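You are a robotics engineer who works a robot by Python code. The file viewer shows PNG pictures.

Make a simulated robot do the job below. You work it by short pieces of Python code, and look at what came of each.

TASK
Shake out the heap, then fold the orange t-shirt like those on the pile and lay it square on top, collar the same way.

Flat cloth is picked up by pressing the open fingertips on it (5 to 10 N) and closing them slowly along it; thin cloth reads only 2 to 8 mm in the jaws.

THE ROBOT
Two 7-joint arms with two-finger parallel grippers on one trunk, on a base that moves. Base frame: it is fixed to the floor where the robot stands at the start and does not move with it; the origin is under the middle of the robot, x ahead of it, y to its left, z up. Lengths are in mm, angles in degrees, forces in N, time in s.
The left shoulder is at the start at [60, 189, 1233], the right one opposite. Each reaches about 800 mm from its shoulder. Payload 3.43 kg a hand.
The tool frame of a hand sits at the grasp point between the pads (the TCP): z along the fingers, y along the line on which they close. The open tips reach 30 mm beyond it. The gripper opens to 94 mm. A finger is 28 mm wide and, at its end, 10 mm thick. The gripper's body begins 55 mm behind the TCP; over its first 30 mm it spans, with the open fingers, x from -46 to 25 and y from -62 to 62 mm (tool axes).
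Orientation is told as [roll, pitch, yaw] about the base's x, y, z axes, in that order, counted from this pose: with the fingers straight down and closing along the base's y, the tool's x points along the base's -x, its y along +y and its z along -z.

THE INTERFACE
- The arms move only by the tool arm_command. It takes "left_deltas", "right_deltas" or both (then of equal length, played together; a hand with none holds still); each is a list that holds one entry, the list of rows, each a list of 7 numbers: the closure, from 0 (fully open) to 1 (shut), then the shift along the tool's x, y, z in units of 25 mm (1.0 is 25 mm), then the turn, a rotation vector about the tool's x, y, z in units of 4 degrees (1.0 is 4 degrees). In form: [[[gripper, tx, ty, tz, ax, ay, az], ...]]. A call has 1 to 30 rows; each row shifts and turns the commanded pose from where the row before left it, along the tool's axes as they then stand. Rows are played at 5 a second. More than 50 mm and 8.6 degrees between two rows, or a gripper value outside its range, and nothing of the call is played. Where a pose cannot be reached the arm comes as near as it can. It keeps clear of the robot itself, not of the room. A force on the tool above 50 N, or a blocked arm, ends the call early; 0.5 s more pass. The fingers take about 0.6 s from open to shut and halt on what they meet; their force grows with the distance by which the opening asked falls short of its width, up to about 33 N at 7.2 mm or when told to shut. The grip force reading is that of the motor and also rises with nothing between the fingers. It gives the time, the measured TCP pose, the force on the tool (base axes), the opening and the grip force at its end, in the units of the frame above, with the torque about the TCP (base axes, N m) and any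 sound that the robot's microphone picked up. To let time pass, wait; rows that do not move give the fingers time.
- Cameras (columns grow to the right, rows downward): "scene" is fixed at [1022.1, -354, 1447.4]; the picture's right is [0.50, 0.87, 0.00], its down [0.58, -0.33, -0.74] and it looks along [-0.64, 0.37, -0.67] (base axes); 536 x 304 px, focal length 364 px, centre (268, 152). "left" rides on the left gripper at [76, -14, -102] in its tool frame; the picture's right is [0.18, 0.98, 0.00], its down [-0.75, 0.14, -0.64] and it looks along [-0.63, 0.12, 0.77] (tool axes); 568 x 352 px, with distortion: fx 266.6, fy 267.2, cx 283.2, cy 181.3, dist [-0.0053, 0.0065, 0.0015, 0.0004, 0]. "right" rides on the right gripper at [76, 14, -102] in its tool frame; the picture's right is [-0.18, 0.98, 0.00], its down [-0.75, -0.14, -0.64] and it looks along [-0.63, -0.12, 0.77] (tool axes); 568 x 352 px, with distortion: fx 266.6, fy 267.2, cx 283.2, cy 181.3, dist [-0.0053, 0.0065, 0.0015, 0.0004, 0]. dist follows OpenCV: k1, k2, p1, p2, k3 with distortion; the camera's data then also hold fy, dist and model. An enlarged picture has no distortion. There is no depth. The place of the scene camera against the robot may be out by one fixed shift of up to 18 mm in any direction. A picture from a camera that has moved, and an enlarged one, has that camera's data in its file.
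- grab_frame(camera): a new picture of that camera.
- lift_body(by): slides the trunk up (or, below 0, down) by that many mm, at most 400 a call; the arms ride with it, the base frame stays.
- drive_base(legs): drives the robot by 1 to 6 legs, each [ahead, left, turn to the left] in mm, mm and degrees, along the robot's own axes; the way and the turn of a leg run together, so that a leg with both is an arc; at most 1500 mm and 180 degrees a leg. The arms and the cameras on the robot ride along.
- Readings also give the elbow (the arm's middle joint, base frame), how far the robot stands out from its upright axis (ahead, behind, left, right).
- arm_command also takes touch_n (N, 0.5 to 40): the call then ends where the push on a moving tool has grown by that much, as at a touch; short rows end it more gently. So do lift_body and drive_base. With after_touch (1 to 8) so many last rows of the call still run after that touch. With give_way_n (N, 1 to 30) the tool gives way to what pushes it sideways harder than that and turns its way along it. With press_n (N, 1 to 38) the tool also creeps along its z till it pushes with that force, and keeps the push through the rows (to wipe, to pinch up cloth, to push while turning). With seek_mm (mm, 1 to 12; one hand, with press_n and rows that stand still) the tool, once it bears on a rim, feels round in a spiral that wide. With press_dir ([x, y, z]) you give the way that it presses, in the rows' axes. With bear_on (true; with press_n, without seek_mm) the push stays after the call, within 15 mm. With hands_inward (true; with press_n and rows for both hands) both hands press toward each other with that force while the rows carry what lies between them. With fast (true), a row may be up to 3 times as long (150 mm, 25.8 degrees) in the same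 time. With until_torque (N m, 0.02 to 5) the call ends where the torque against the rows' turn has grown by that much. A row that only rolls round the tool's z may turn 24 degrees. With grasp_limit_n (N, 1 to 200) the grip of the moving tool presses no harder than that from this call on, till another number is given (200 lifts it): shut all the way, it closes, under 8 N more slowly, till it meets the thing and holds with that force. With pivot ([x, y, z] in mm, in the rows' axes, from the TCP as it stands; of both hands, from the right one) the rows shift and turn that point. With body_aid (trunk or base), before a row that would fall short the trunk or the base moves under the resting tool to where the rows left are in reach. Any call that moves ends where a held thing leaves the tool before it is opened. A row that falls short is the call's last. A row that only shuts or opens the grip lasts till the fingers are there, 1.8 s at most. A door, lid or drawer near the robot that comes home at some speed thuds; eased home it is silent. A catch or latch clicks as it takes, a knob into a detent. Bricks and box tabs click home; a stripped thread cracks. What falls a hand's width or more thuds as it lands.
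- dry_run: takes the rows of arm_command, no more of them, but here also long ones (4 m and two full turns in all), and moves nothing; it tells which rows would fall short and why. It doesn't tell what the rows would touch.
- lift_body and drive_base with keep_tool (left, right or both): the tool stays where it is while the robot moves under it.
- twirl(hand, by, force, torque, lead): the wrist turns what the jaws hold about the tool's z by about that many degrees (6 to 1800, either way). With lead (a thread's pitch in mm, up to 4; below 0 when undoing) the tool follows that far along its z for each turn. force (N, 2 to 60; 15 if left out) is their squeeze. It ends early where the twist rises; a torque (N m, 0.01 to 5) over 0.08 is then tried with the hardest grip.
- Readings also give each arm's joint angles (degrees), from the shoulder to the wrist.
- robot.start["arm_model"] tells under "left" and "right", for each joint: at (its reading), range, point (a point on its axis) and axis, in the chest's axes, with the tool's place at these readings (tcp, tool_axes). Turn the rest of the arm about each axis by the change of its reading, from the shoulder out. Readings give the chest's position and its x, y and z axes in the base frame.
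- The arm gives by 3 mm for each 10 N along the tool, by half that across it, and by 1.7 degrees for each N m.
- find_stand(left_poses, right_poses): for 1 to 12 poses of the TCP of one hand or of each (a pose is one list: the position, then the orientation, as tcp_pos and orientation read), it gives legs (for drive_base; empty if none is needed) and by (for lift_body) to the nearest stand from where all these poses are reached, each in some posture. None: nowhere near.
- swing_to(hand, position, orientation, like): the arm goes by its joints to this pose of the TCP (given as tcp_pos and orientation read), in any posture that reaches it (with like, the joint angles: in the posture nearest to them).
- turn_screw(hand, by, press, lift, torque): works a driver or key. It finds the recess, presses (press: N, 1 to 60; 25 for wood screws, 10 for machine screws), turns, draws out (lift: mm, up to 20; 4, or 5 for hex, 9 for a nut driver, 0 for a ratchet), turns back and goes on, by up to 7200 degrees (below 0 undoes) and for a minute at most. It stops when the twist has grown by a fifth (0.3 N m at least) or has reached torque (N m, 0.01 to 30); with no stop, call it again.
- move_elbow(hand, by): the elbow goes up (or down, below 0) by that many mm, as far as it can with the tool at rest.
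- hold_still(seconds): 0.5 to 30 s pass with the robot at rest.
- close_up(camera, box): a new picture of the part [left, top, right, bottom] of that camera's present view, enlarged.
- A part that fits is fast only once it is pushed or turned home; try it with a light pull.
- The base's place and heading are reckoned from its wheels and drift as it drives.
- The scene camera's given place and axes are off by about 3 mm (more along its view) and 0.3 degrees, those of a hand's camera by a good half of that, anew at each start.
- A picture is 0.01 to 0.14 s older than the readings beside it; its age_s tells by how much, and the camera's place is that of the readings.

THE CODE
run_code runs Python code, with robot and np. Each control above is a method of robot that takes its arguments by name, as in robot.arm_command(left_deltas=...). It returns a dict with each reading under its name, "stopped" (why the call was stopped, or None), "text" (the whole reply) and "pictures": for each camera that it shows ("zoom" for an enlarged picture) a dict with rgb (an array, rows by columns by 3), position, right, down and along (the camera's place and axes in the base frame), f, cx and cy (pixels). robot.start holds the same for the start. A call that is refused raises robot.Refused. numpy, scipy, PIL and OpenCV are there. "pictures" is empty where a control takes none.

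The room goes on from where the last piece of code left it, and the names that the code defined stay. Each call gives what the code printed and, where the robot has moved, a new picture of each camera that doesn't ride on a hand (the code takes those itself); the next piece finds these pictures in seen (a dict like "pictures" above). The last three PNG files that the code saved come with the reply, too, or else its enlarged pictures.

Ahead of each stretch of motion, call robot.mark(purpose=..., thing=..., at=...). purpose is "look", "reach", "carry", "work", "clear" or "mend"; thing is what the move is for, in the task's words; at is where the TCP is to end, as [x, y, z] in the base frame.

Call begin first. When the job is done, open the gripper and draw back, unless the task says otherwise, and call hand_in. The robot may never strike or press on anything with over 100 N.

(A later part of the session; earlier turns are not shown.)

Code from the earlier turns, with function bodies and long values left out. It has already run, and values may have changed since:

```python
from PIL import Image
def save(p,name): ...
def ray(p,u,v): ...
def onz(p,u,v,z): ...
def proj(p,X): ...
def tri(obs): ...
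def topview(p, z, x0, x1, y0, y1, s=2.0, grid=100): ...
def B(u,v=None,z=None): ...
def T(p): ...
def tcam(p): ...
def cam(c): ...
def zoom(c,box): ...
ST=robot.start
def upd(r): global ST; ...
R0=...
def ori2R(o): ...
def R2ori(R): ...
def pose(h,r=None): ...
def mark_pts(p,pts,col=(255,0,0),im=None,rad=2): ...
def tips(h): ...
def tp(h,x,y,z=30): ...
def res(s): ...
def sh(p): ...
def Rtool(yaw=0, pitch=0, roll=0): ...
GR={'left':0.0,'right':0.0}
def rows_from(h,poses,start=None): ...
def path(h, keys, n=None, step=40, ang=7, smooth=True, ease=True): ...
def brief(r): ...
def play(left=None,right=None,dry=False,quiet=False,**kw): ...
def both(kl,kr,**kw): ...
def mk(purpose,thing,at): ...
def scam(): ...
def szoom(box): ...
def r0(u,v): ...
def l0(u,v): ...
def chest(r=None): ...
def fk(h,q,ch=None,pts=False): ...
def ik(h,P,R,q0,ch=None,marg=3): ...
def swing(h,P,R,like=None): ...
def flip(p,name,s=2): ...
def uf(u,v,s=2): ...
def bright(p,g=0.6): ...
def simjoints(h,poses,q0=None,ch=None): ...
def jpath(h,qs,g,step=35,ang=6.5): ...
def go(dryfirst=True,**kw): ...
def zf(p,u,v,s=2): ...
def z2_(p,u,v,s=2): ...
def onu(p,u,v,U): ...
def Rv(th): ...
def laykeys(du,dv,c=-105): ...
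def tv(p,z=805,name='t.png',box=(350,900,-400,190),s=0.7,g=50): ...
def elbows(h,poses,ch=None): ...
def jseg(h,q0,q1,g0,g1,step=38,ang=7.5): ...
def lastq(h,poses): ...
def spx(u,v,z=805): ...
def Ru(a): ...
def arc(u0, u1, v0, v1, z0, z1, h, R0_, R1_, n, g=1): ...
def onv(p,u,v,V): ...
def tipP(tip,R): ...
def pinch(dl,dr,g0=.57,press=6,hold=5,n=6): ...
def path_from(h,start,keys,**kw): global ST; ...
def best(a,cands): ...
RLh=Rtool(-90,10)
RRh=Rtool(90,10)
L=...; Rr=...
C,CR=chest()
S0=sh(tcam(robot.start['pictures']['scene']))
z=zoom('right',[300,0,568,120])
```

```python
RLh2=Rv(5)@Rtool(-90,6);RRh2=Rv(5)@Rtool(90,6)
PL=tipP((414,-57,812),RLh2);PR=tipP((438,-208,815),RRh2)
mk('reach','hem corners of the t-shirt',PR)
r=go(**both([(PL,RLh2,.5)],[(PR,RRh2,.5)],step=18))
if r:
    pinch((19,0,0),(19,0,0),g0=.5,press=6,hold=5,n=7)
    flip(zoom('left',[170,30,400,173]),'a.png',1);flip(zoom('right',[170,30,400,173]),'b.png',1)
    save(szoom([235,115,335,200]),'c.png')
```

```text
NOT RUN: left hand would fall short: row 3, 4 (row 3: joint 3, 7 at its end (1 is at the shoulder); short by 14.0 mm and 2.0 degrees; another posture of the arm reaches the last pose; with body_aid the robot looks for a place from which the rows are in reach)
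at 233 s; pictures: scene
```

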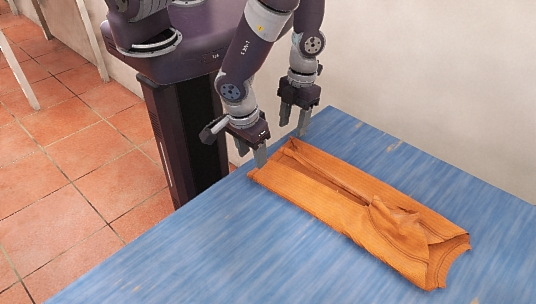

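```python
import io,contextlib
def ok(**seqs):
    with contextlib.redirect_stdout(io.StringIO()): r=play(dry=True,**seqs)
    return 'every row is in reach' in r['text']
for th,pit in [(4,0),(4,-2),(3,3),(2,6),(4,12),(0,6)]:
    RLh2=Rv(th)@Rtool(-90,pit);PL=tipP((414,-57,812),RLh2)
    b=both([(PL,RLh2,.5)],[(PR,RRh2,.5)],step=18)
    b2={h:b[h]+[(b[h][-1][0]+[0,0,-12],b[h][-1][1],.5),(b[h][-1][0]+[19,0,-12],b[h][-1][1],1)] for h in b}
    if ok(**b2): print('use',th,pit);break
else: b=None
if b:
    r=go(**b)
    pinch((19,0,0),(19,0,0),g0=.5,press=6,hold=5,n=7)
    flip(zoom('left',[170,30,400,173]),'a.png',1);flip(zoom('right',[170,30,400,173]),'b.png',1)
    save(szoom([235,115,335,200]),'c.png')
```

```text
use 4 0
t 234.0 stop None
 left P [415.1 -57.  851.6] z-axis [ 0.05 -0.05 -1.  ] y-axis [ 1.   -0.    0.05] F [ 0.3 -0.4 -0.1] w 47.6 gf 0.0 J [-37, 3, 94, 78, 86, 0, -140]
 right P [ 434.2 -211.5  850.6] z-axis [ 0.07  0.12 -0.99] y-axis [-1.    0.   -0.07] F [-0.3  0.4  0.3] w 47.2 gf 0.1 J [-18, 60, 16, 134, -8, -36, -65]
 chest [ 173. -108. 1222.] ['left hand out of reach, approached as far as the arm can: row 3 (row 3: joint 3, 7 at its end (1 is at the shoulder); short by 3.0 mm and 1.0 degrees)', "left joints allow a turn about the tool's z of: [280.0, -360.0]", "right joints allow a turn about the tool's z of: [230.0, -110.0]", 'stops so far: 1']
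t 237.0 stop None
 left P [434.5 -58.4 836.7] z-axis [ 0.05 -0.04 -1.  ] y-axis [1.   0.   0.05] F [-1.1 -0.3  3.9] w 2.0 gf 32.7 J [-34, 12, 90, 74, 84, 0, -140]
 right P [ 453.8 -209.6  838.4] z-axis [ 0.07  0.12 -0.99] y-axis [-1.    0.   -0.07] F [-1.6  0.2  5.5] w 2.3 gf 33.3 J [-17, 62, 14, 129, -10, -32, -64]
 chest [ 173. -108. 1222.] ["left joints allow a turn about the tool's z of: [280.0, -360.0]", "right joints allow a turn about the tool's z of: [230.0, -110.0]", 'stops so far: 1']
at 237 s; pictures: scene, a.png, b.png, c.png
```

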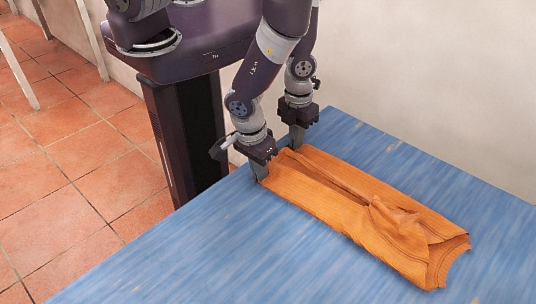

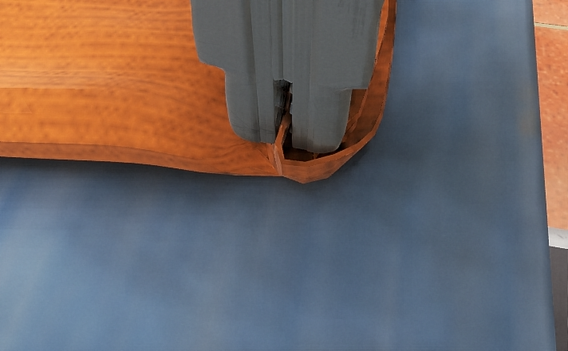

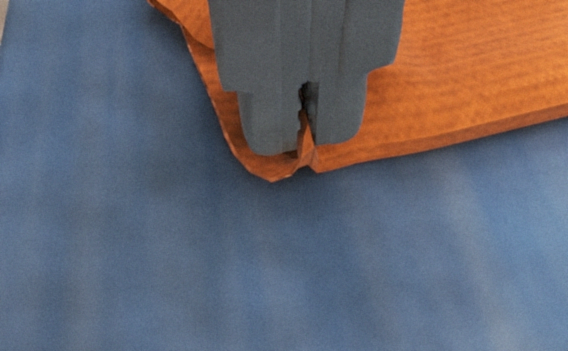

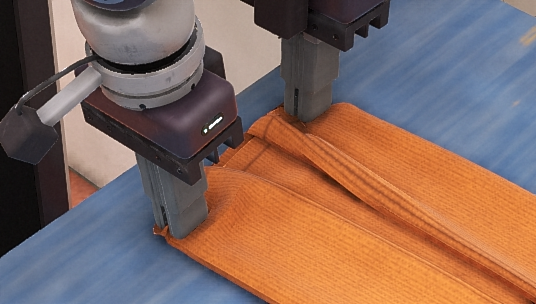

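```python
Pl,Rl=pose('left');Pr,Rq=pose('right')
mk('work','fold the t-shirt in half',Pr+[4,0,26])
go(left=[(Pl+[1,0,8],Rl,1),(Pl+[3,0,18],Rl,1),(Pl+[4,0,26],Rl,1)],right=[(Pr+[1,0,8],Rq,1),(Pr+[3,0,18],Rq,1),(Pr+[4,0,26],Rq,1)])
flip(zoom('left',[190,30,360,135]),'a.png',2);flip(zoom('right',[200,30,370,135]),'b.png',2)
z=szoom([235,115,335,200]);Image.fromarray(z['rgb']).resize((1072,608),Image.LANCZOS).save('c.png')
```

```text
t 237.9 stop None
 left P [439.4 -57.8 861.4] z-axis [ 0.05 -0.04 -1.  ] y-axis [1.   0.   0.05] F [ 0.  -0.2 -0.4] w 2.0 gf 33.0 J [-34, 10, 83, 83, 83, 0, -139]
 right P [ 458.4 -210.4  863.3] z-axis [ 0.07  0.12 -0.99] y-axis [-1.    0.   -0.07] F [-0.   0.2  0. ] w 2.3 gf 33.0 J [-16, 57, 14, 133, -11, -30, -64]
 chest [ 174. -108. 1221.] ["left joints allow a turn about the tool's z of: [280.0, -360.0]", "right joints allow a turn about the tool's z of: [230.0, -110.0]", 'stops so far: 1']
at 238 s; pictures: scene, a.png, b.png, c.png
```

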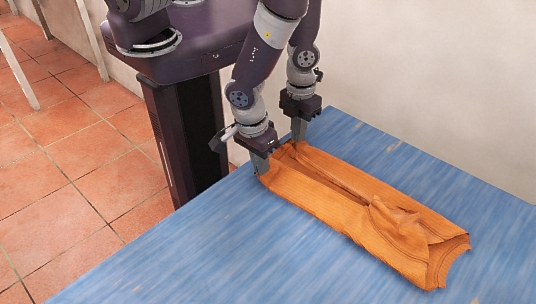

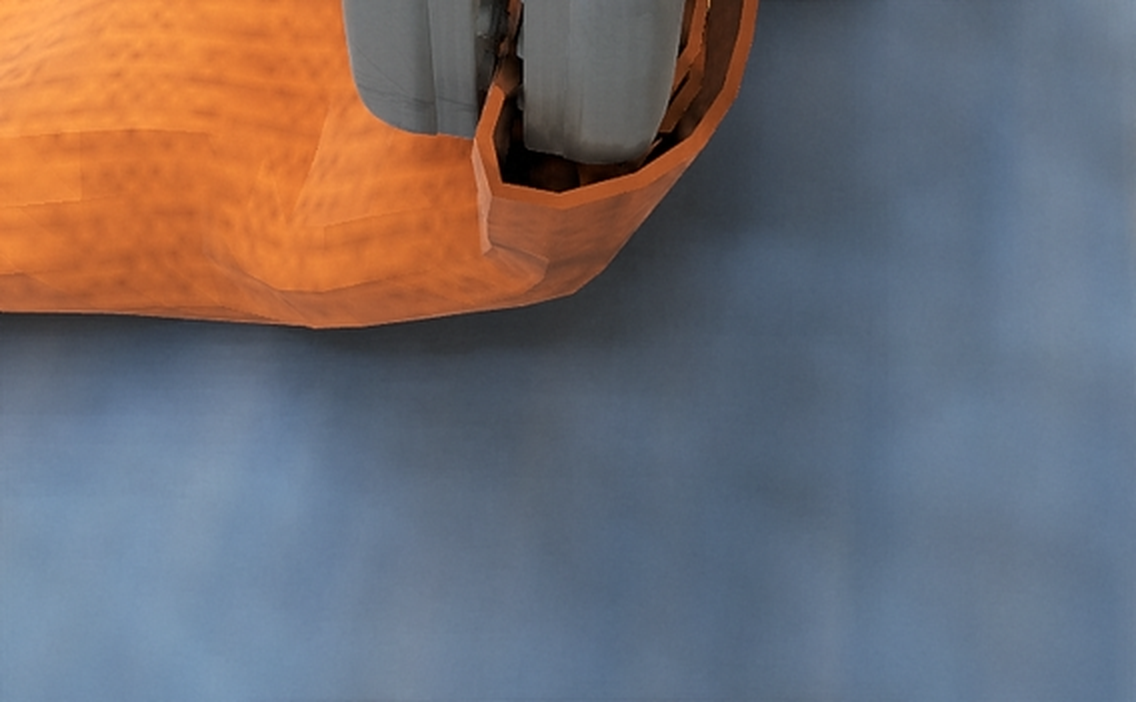

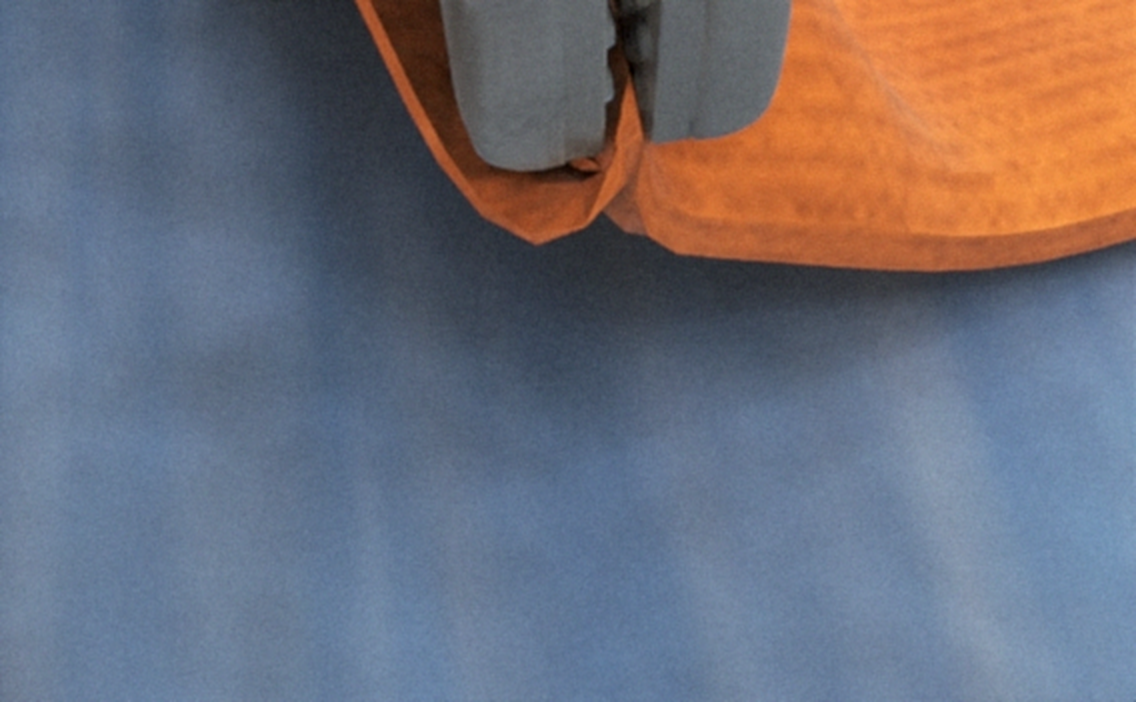

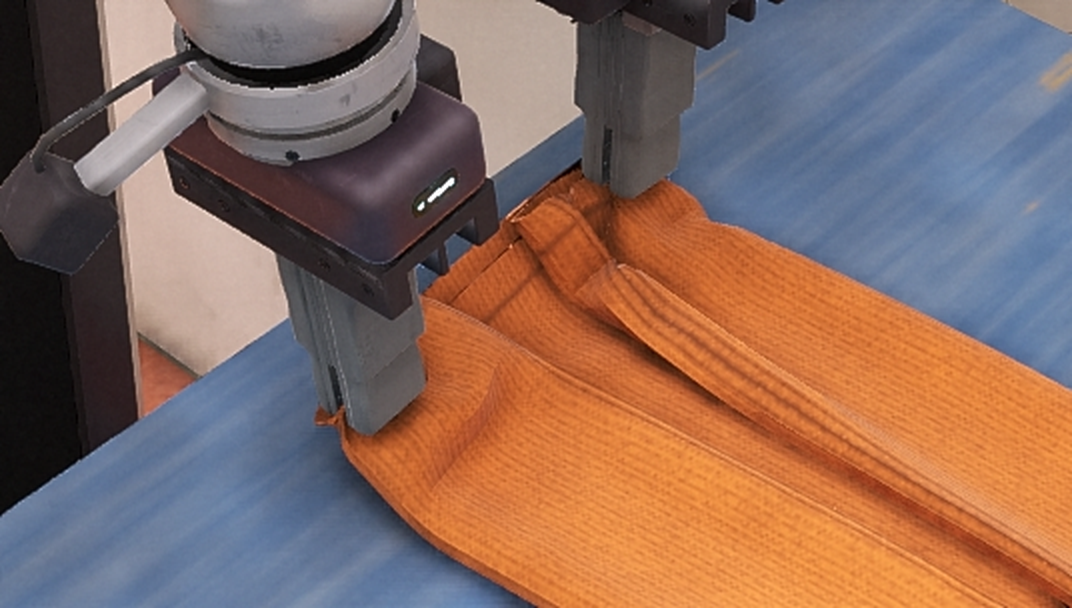

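```python
Pl,Rl=pose('left');Pr,Rq=pose('right')
mk('work','draw the t-shirt straight and nearer',(305,-195,863))
go(**both([(Pl+[6,5,0],Rl,1)],[(Pr+[-12,3,0],Rq,1)],step=10))
r=upd(robot.drive_base(legs=[[-140,10,0]]));brief(r)
zz=szoom([170,100,450,290]);tv(zz,812,'t.png',(250,820,-330,100),0.7);Image.fromarray(zz['rgb']).resize((1072,608),Image.LANCZOS).save('c.png')
```

```text
t 239.0 stop None
 left P [444.7 -52.9 861.5] z-axis [ 0.05 -0.04 -1.  ] y-axis [1.   0.   0.05] F [ 0.  -0.3 -0.3] w 2.0 gf 33.4 J [-32, 11, 82, 83, 82, 0, -140]
 right P [ 446.4 -207.2  863.3] z-axis [ 0.07  0.12 -0.99] y-axis [-1.    0.   -0.07] F [-0.   0.2  0. ] w 2.3 gf 32.8 J [-18, 57, 15, 134, -10, -32, -63]
 chest [ 174. -108. 1221.] ["left joints allow a turn about the tool's z of: [270.0, -360.0]", "right joints allow a turn about the tool's z of: [230.0, -110.0]", 'stops so far: 1']
t 240.8 stop None
 left P [302.  -42.3 861.4] z-axis [ 0.05 -0.04 -1.  ] y-axis [1.   0.   0.05] F [ 0.3 -0.6 -0.4] w 2.0 gf 33.1 J [-32, 11, 82, 83, 82, 0, -140]
 right P [ 303.6 -196.1  864. ] z-axis [ 0.07  0.12 -0.99] y-axis [-1.    0.   -0.07] F [-0.3  0.1  0.1] w 2.3 gf 33.4 J [-18, 57, 15, 134, -10, -32, -63]
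 chest [  30.  -97. 1221.] ['stops so far: 1']
at 241 s; pictures: scene, t.png, c.png
```

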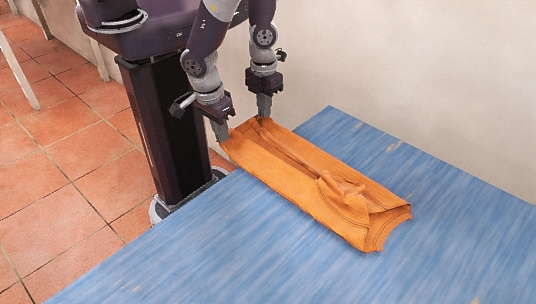

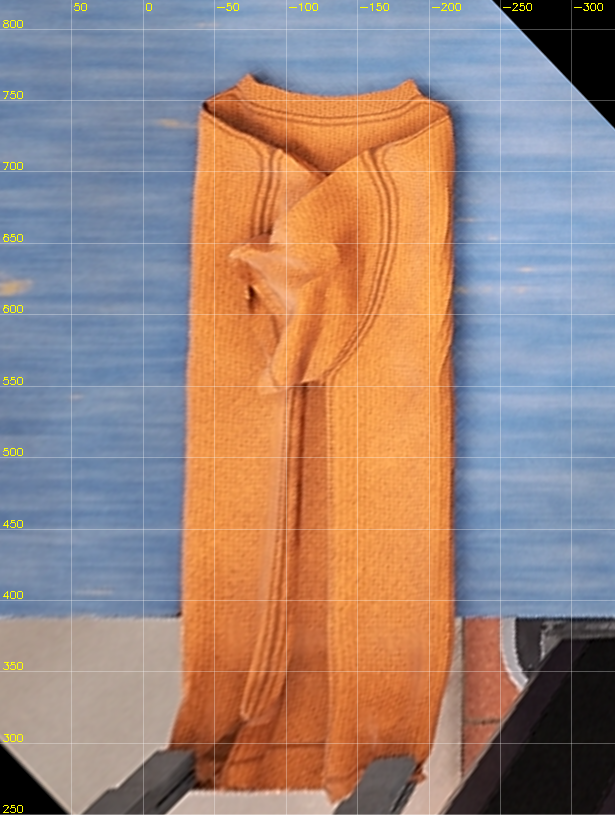

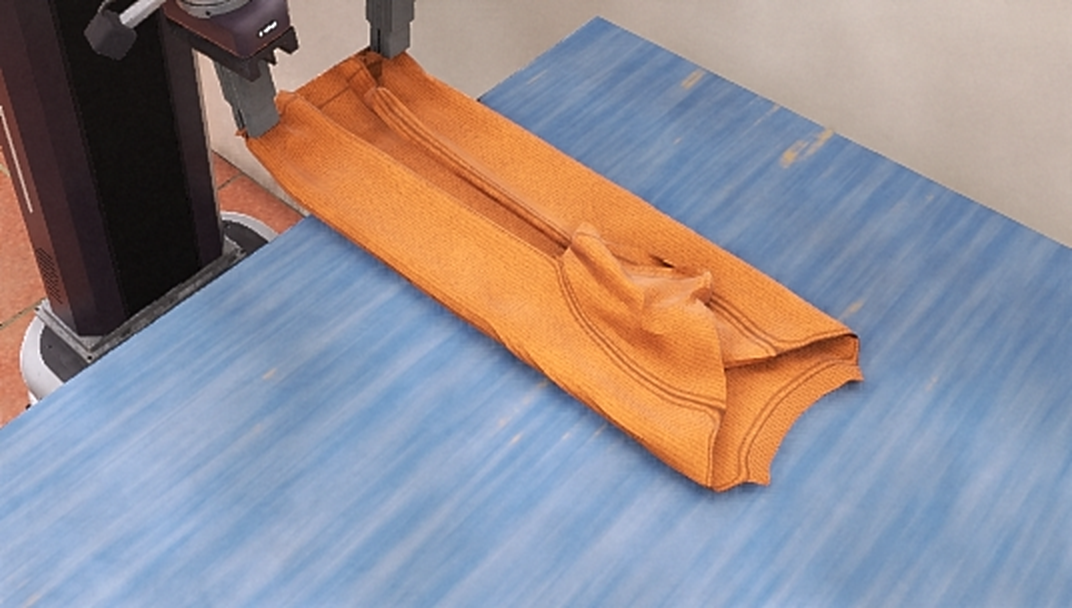

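```python
Pl,Rl=pose('left');Pr,Rq=pose('right')
RLv=Rtool(-90,5);RRv=Rtool(90,7)
b=both([((355,-44,930),Rl,1),((440,-46,990),RLv,1)],[((356,-198,932),Rq,1),((441,-201,992),RRv,1)],step=26)
mk('work','fold the t-shirt in half',(728,-205,858))
r=go(**b)
if r and not r['stopped']:
    r=upd(robot.drive_base(legs=[[178,-8,0]]));brief(r)
    zz=szoom([230,90,450,290]);Image.fromarray(zz['rgb']).resize((1072,608),Image.LANCZOS).save('c.png')
    flip(cam('left'),'a.png',1);flip(cam('right'),'b.png',1)
```

```text
t 243.9 stop None
 left P [441.3 -46.1 990.4] z-axis [ 0.   -0.09 -1.  ] y-axis [1. 0. 0.] F [ 0.3  0.  -0.1] w 2.0 gf 33.4 J [-19, 45, -3, 118, 14, 19, -84]
 right P [ 442.3 -201.5  991.7] z-axis [ 0.    0.12 -0.99] y-axis [-1.  0. -0.] F [-0.2  0.5 -0.2] w 2.3 gf 32.9 J [-10, 50, -16, 128, -157, -17, 78]
 chest [  32.  -98. 1230.] ["left joints allow a turn about the tool's z of: [80.0, -250.0]", "right joints allow a turn about the tool's z of: [90.0, -250.0]", 'stops so far: 1']
t 250.1 stop stopped in leg 1: the robot was blocked (the scanner: something stands in the base's way); the commanded pose is now the measured one
 left P [581.1 -50.7 990.1] z-axis [ 0.   -0.09 -1.  ] y-axis [1. 0. 0.] F [ 0.1 -0.5 -0.3] w 2.0 gf 33.2 J [-19, 45, -3, 118, 14, 19, -84]
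 right P [ 582.6 -206.   991.3] z-axis [ 0.    0.12 -0.99] y-axis [-1. -0. -0.] F [-0.   0.3  0. ] w 2.3 gf 32.8 J [-10, 50, -16, 128, -157, -17, 78]
 chest [ 173. -103. 1229.] ['stops so far: 2', "stopped in leg 1: the robot was blocked (the scanner: something stands in the base's way); the commanded pose is now the measured one"]
at 250 s; pictures: scene, c.png, a.png, b.png
```

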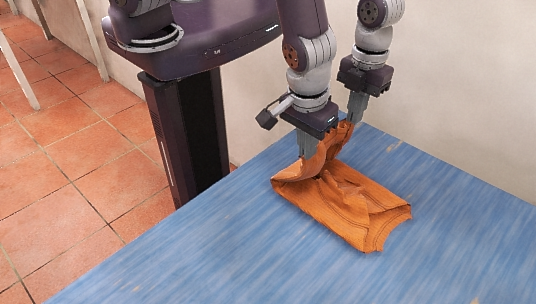

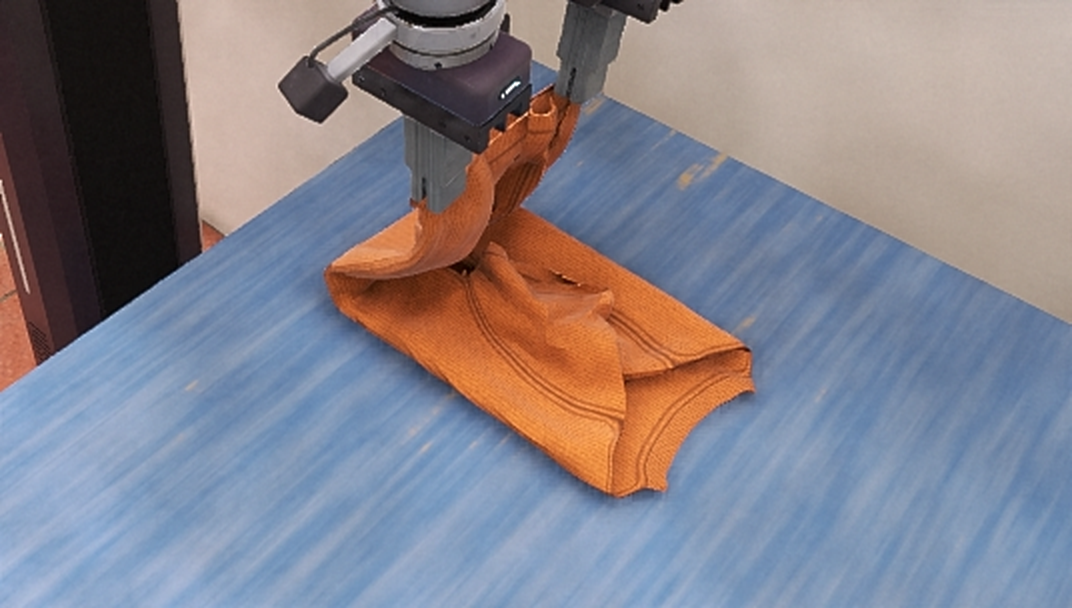

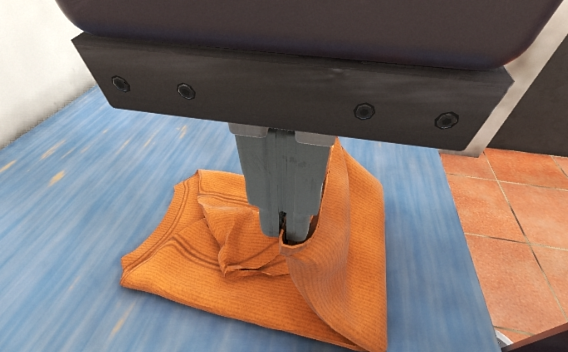

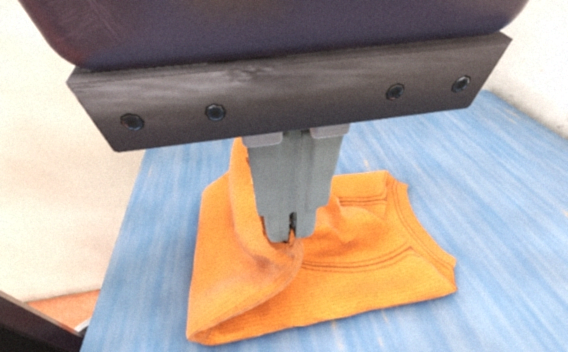

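```python
Pl,Rl=pose('left');Pr,Rq=pose('right')
sel=None
for th,pitr in [(-6,12),(-4,18),(0,18),(0,24),(4,24)]:
    RLe=Rv(th)@Rtool(-90,6);RRe=Rv(th)@Rtool(90,pitr);RRm=Rtool(90,pitr)
    b=both([(tipP((665,-53,925),Rl),Rl,1),(tipP((712,-53,868),RLe),RLe,1),(tipP((728,-53,828),RLe),RLe,1)],
           [(tipP((665,-203,928),RRm),RRm,1),(tipP((711,-203,871),RRe),RRe,1),(tipP((726,-203,831),RRe),RRe,1)],step=22)
    if ok(**b): sel=(th,pitr);break
print(sel)
if sel:
    go(**b)
    zz=szoom([250,130,450,280]);Image.fromarray(zz['rgb']).resize((1072,608),Image.LANCZOS).save('c.png')
    flip(cam('left'),'a.png',2);flip(cam('right'),'b.png',2)
```

```text
(-6, 12)
t 252.8 stop None
 left P [731.3 -50.4 858.3] z-axis [-0.1  -0.1  -0.99] y-axis [ 0.99 -0.   -0.1 ] F [-0.2 -0.2 -0.3] w 2.0 gf 32.9 J [-13, 88, -10, 59, 9, 48, -84]
 right P [ 729.5 -209.4  860.4] z-axis [-0.1   0.21 -0.97] y-axis [-0.99 -0.    0.1 ] F [0.1 0.6 0.2] w 2.3 gf 33.1 J [-4, 89, -18, 70, -162, -45, 82]
 chest [ 174. -103. 1230.] ["left joints allow a turn about the tool's z of: [80.0, -250.0]", "right joints allow a turn about the tool's z of: [90.0, -250.0]", 'stops so far: 2']
at 253 s; pictures: scene, c.png, a.png, b.png
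```

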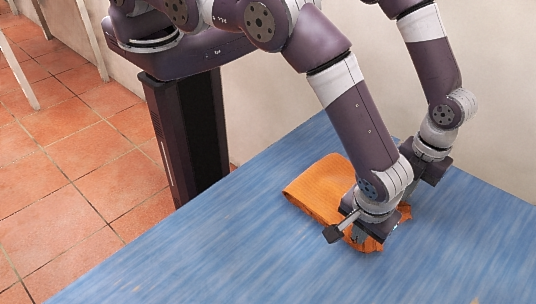

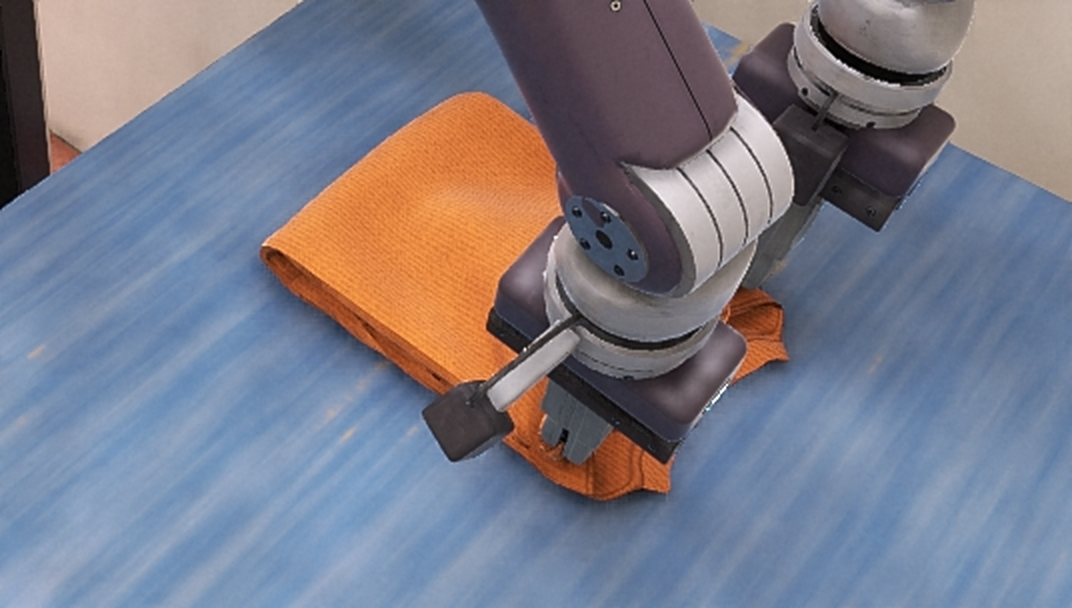

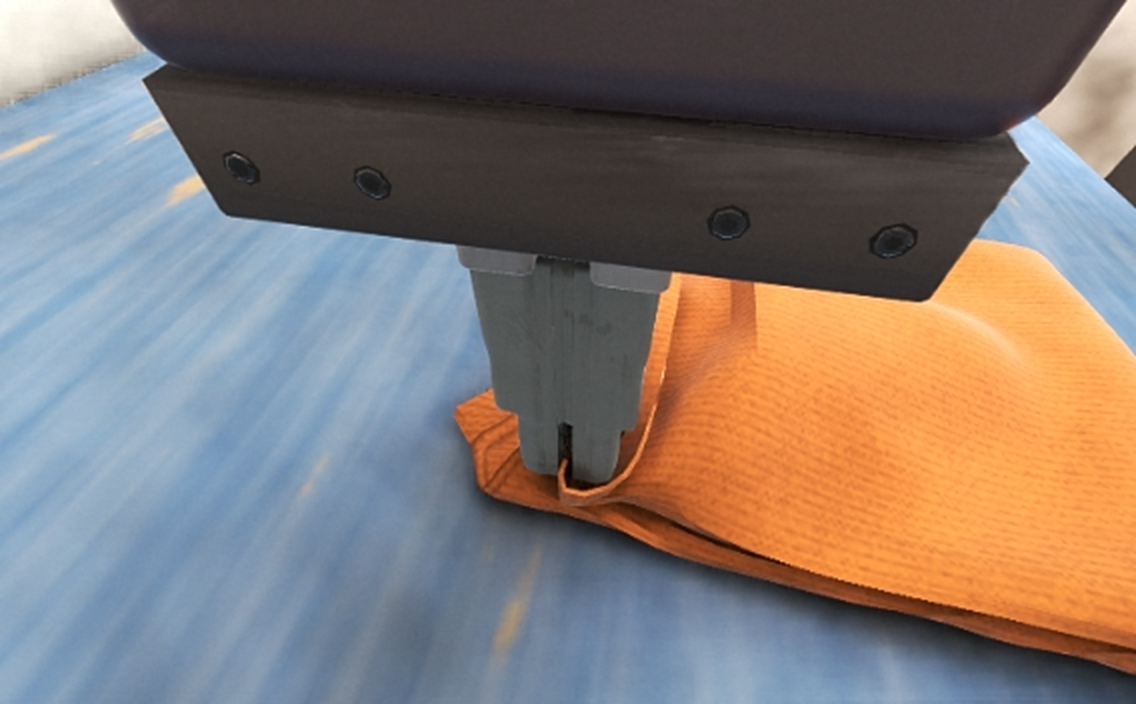

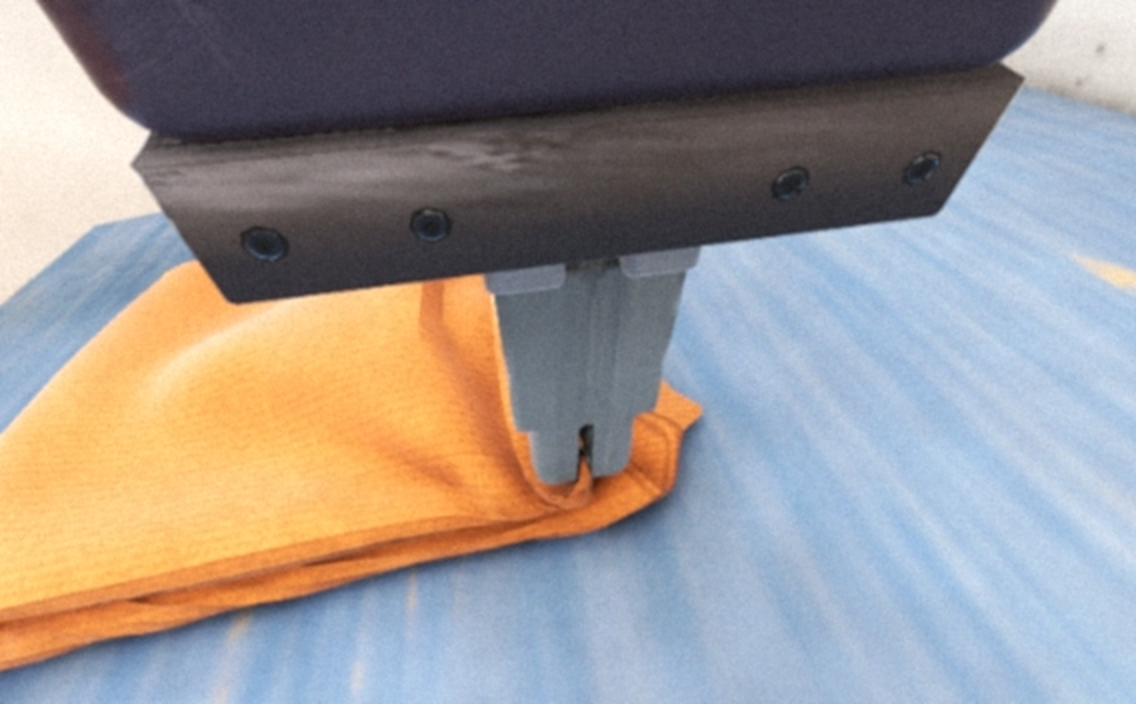

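```python
S=scam();print('fold corner',onz(*z2_(zz,262,255),812).round(),onz(*z2_(zz,470,93),822).round())
Pl,Rl=pose('left');Pr,Rq=pose('right')
ds=[((6,0,-1),1,0),((12,0,-2),1,0),((18,0,-1),.85,2),((28,0,3),.82,6),((38,0,16),.8,10),((36,0,40),.7,12),((22,0,62),.55,10)]
sl=[(Pl+np.array(d)+[0,0,0],Rv(t)@Rl,g) for d,g,t in ds]
sr=[(Pr+np.array(d)+[0,0,0],Rv(t)@Ru(t*.6)@Rq,g) for d,g,t in ds]
mk('clear','hem of the t-shirt',sr[-1][0])
r=go(left=sl,right=sr)
if r:
    zz=szoom([250,130,450,280]);Image.fromarray(zz['rgb']).resize((1072,608),Image.LANCZOS).save('c.png')
    L=cam('left');Rr=cam('right');flip(L,'a.png',2);flip(Rr,'b.png',2)
```

```text
fold corner [ 521. -210.  812.] [531. -29. 822.]
t 254.7 stop None
 left P [753.  -49.8 919.6] z-axis [ 0.07 -0.1  -0.99] y-axis [ 1.   -0.    0.07] F [-0.1 -0.4  0.1] w 42.1 gf 0.0 J [-13, 75, -8, 72, 8, 37, -84]
 right P [ 751.1 -209.8  922.7] z-axis [ 0.07  0.31 -0.95] y-axis [-1.   -0.01 -0.07] F [-0.1  0.5  0.3] w 42.1 gf 0.2 J [-2, 78, -17, 82, -149, -37, 66]
 chest [ 173. -103. 1229.] ["left joints allow a turn about the tool's z of: [80.0, -250.0]", "right joints allow a turn about the tool's z of: [100.0, -240.0]", 'stops so far: 2']
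at 255 s; pictures: scene, c.png, a.png, b.png
```

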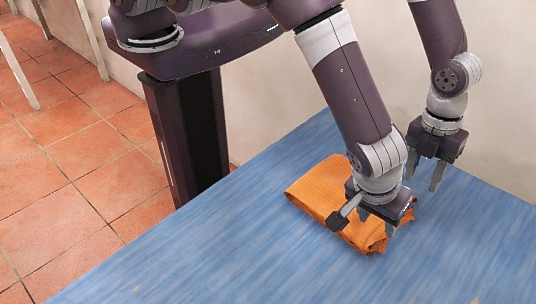

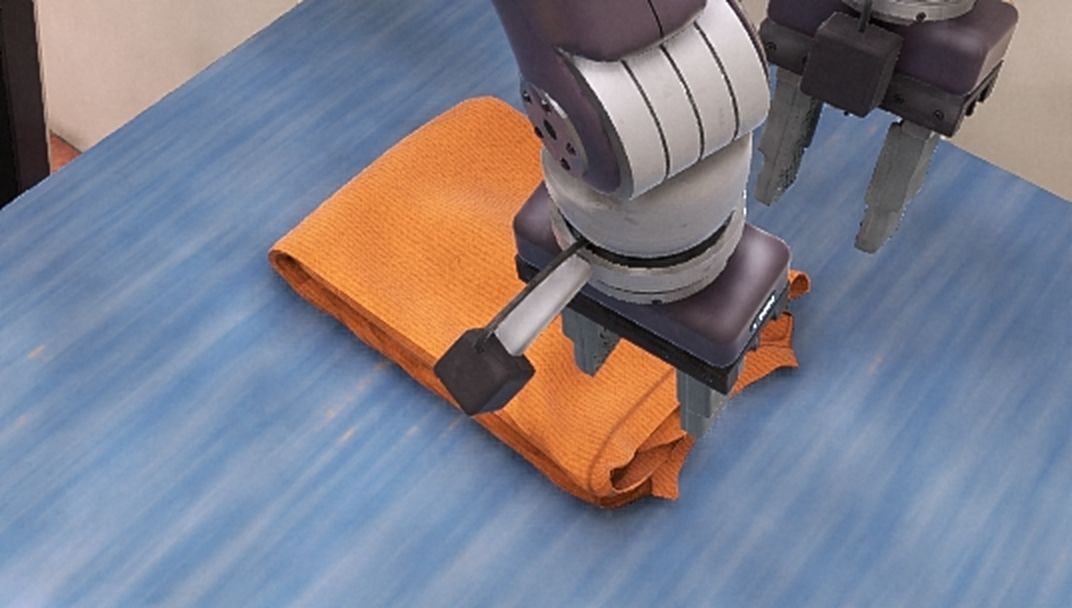

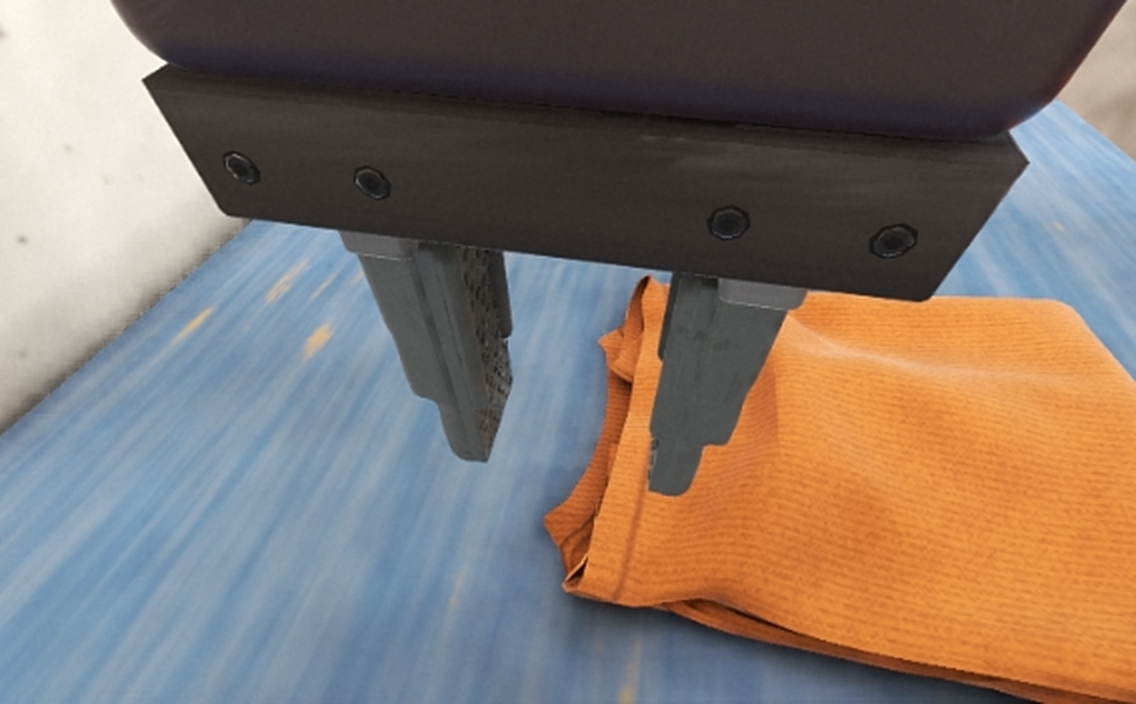

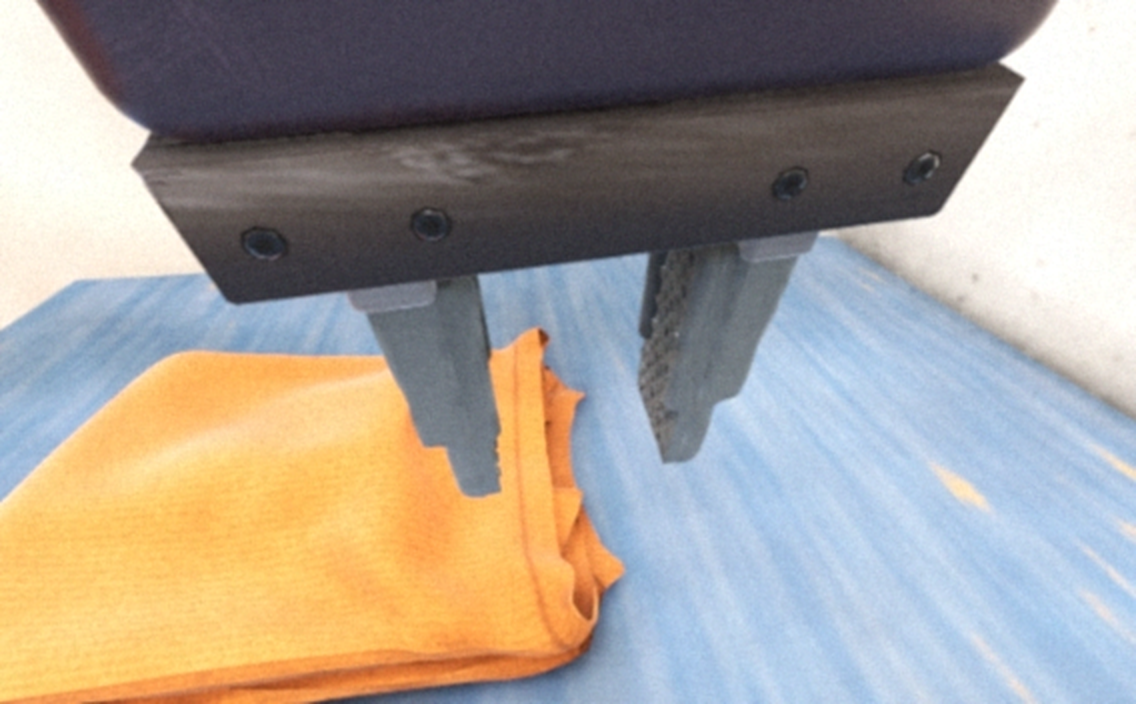

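```python
zl=zoom('left',[170,0,370,124]);flip(zl,'a.png',2)
zr=zoom('right',[200,0,400,124]);flip(zr,'b.png',2)
im1=topview(L,812,680,800,-130,-10,0.25,10);im2=topview(Rr,814,680,800,-250,-130,0.25,10)
Image.fromarray(np.hstack([im1,im2])).save('c.png')
```

```text
at 255 s; pictures: a.png, b.png, c.png
```

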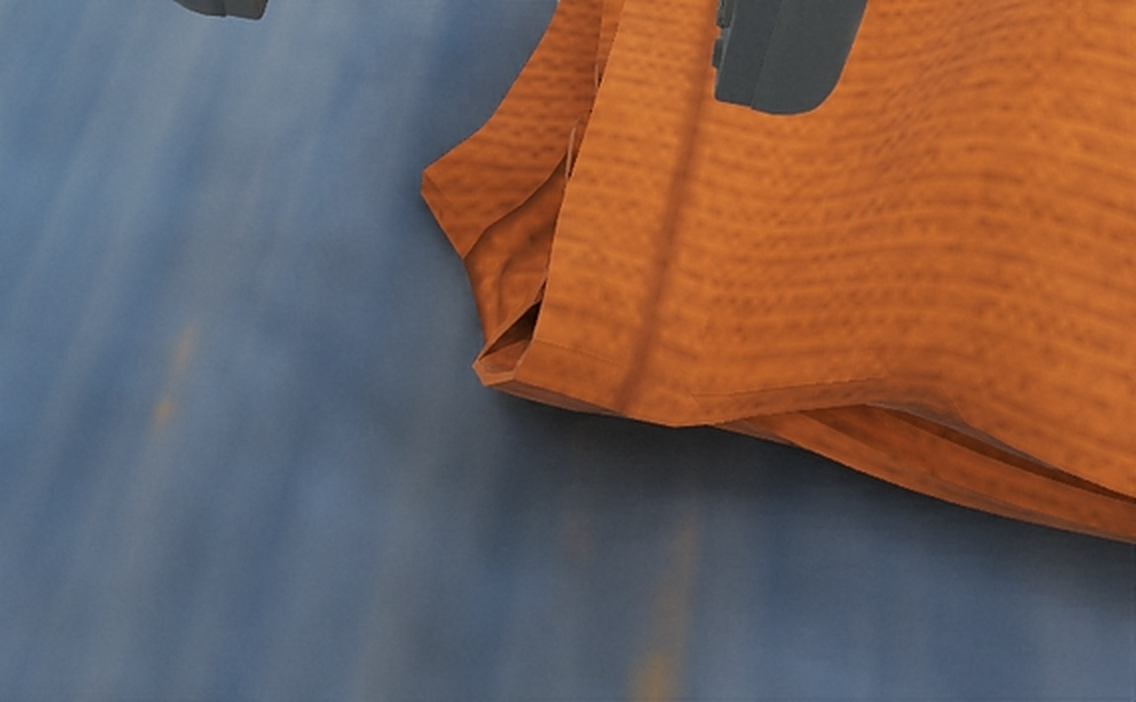

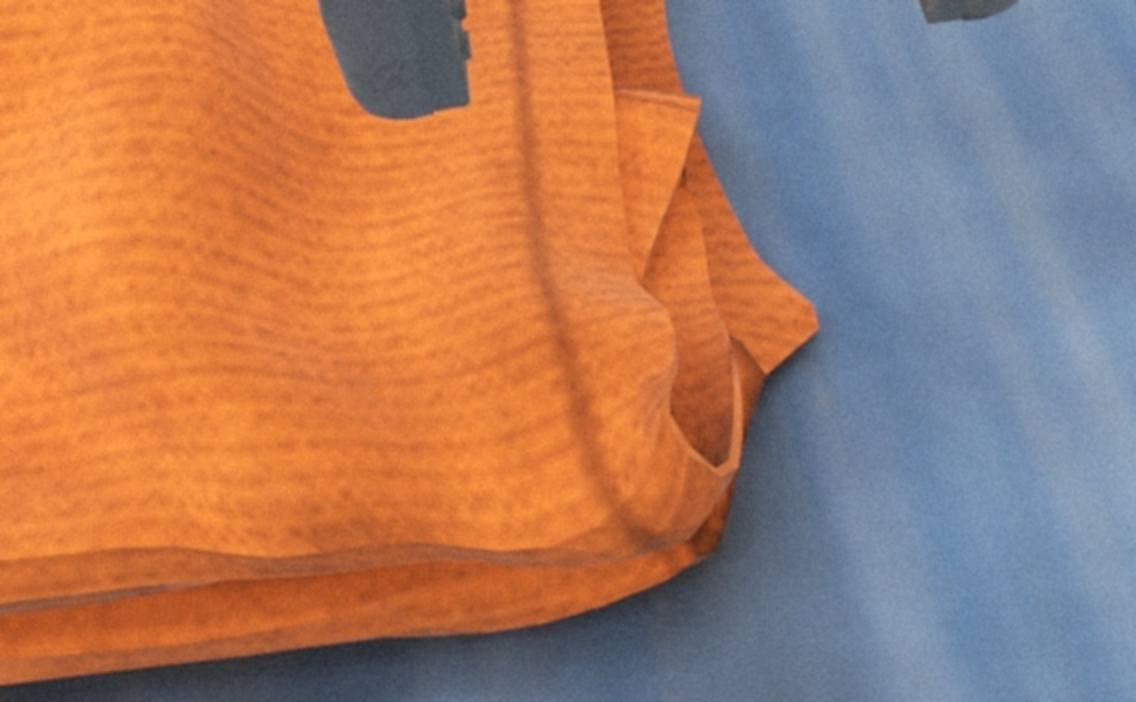

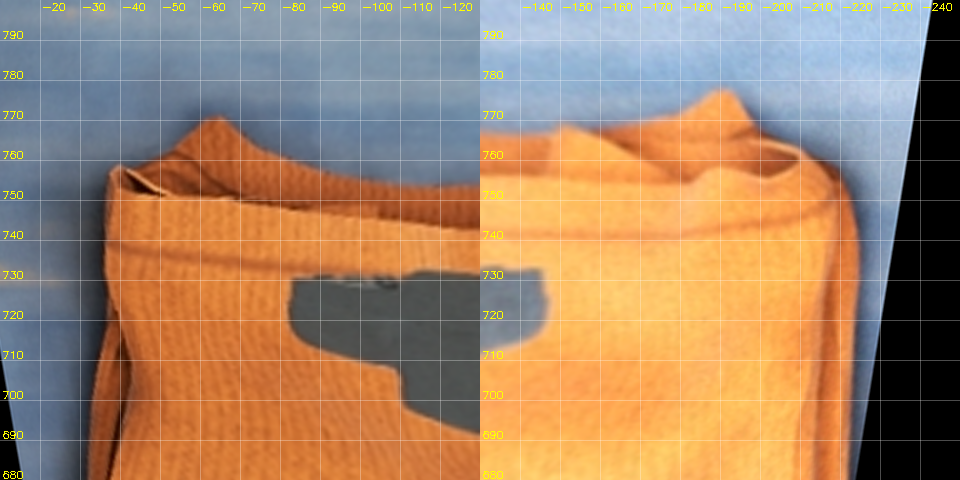

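```python
mk('reach','collar corners of the folded t-shirt',(760,-212,900))
r=upd(robot.drive_base(legs=[[8,-38,0],[44,0,0]]));brief(r)
RLg=Rv(-12)@Rtool(-90,5);RRg=Rv(-12)@Rtool(90,6)
PRp=tipP((760,-203,880),Rv(-4)@Rtool(90,8))
q,e1,e2=ik('right',PRp,Rv(-4)@Rtool(90,8),[-10,55,30,50,10,35,-95]);print(q.round(),e1,e2)
q0=np.array(ST['right_joint angles'])
for t in np.linspace(0,1,7): print(fk('right',q0+(q-q0)*t)[0].round())
```

```text
t 256.7 stop None
 left P [805.1 -87.4 919.8] z-axis [ 0.07 -0.1  -0.99] y-axis [ 1.   -0.    0.07] F [ 0.1 -0.6 -0.2] w 42.1 gf 0.0 J [-13, 75, -8, 72, 8, 37, -84]
 right P [ 803.7 -247.2  922.1] z-axis [ 0.06  0.31 -0.95] y-axis [-1.   -0.01 -0.07] F [0.4 0.2 0.3] w 42.1 gf 0.1 J [-2, 78, -17, 82, -149, -37, 66]
 chest [ 226. -141. 1229.] ['stops so far: 2']
[-10.  57.  29.  52.  12.  45. -88.] 0.0010193562448927128 0.0009227283307963212
[ 802. -247.  923.]
[ 869. -224.  942.]
[ 913. -239.  958.]
[ 918. -270.  955.]
[ 884. -287.  936.]
[ 825. -268.  914.]
[ 762. -207.  910.]
at 257 s; pictures: scene
```

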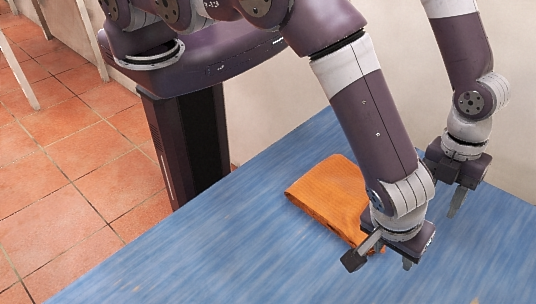

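```python
print(GR)
print(pose('left'),pose('right'))
```

```text
{'left': 0.55, 'right': 0.55}
(array([805.08923677, -87.36458576, 919.8       ]), array([[ 0.00868186,  0.99758758,  0.06887409],
       [ 0.99484283, -0.00165622, -0.10141502],
       [-0.1010563 ,  0.06939937, -0.99245723]])) (array([ 803.71130693, -247.17769945,  922.1       ]), array([[ 0.03319139, -0.99738629,  0.06417887],
       [-0.95047716, -0.01164567,  0.31057616],
       [-0.30901699, -0.07130901, -0.94837942]]))
at 257 s; pictures: none, as the robot has not moved
```

```python
pl=cam('left');pr=cam('right');ps=scam()
flip(pl,'a.png',2);flip(pr,'b.png',2)
save(np.hstack([topview(pl,812,450,900,-350,100,1.0,50),topview(pr,812,450,900,-350,100,1.0,50),topview(ps,812,450,900,-350,100,1.0,50)]),'c.png')
print(PRp,q, pl['position'],pr['position'])
brief(ST)
```

```text
Traceback (most recent call last):
  File "code118", line 4, in <module>
    save(np.hstack([topview(pl,812,450,900,-350,100,1.0,50),topview(pr,812,450,900,-350,100,1.0,50),topview(ps,812,450,900,-350,100,1.0,50)]),'c.png')
    ~~~~^^^^^^^^^^^^^^^^^^^^^^^^^^^^^^^^^^^^^^^^^^^^^^^^^^^^^^^^^^^^^^^^^^^^^^^^^^^^^^^^^^^^^^^^^^^^^^^^^^^^^^^^^^^^^^^^^^^^^^^^^^^^^^^^^^^^^^^^^^^^^^
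  File "code1", line 5, in save
    Image.fromarray(p['rgb']).save(name)
                    ~^^^^^^^
IndexError: only integers, slices (`:`), ellipsis (`...`), numpy.newaxis (`None`) and integer or boolean arrays are valid indices
at 257 s; pictures: a.png, b.png
```

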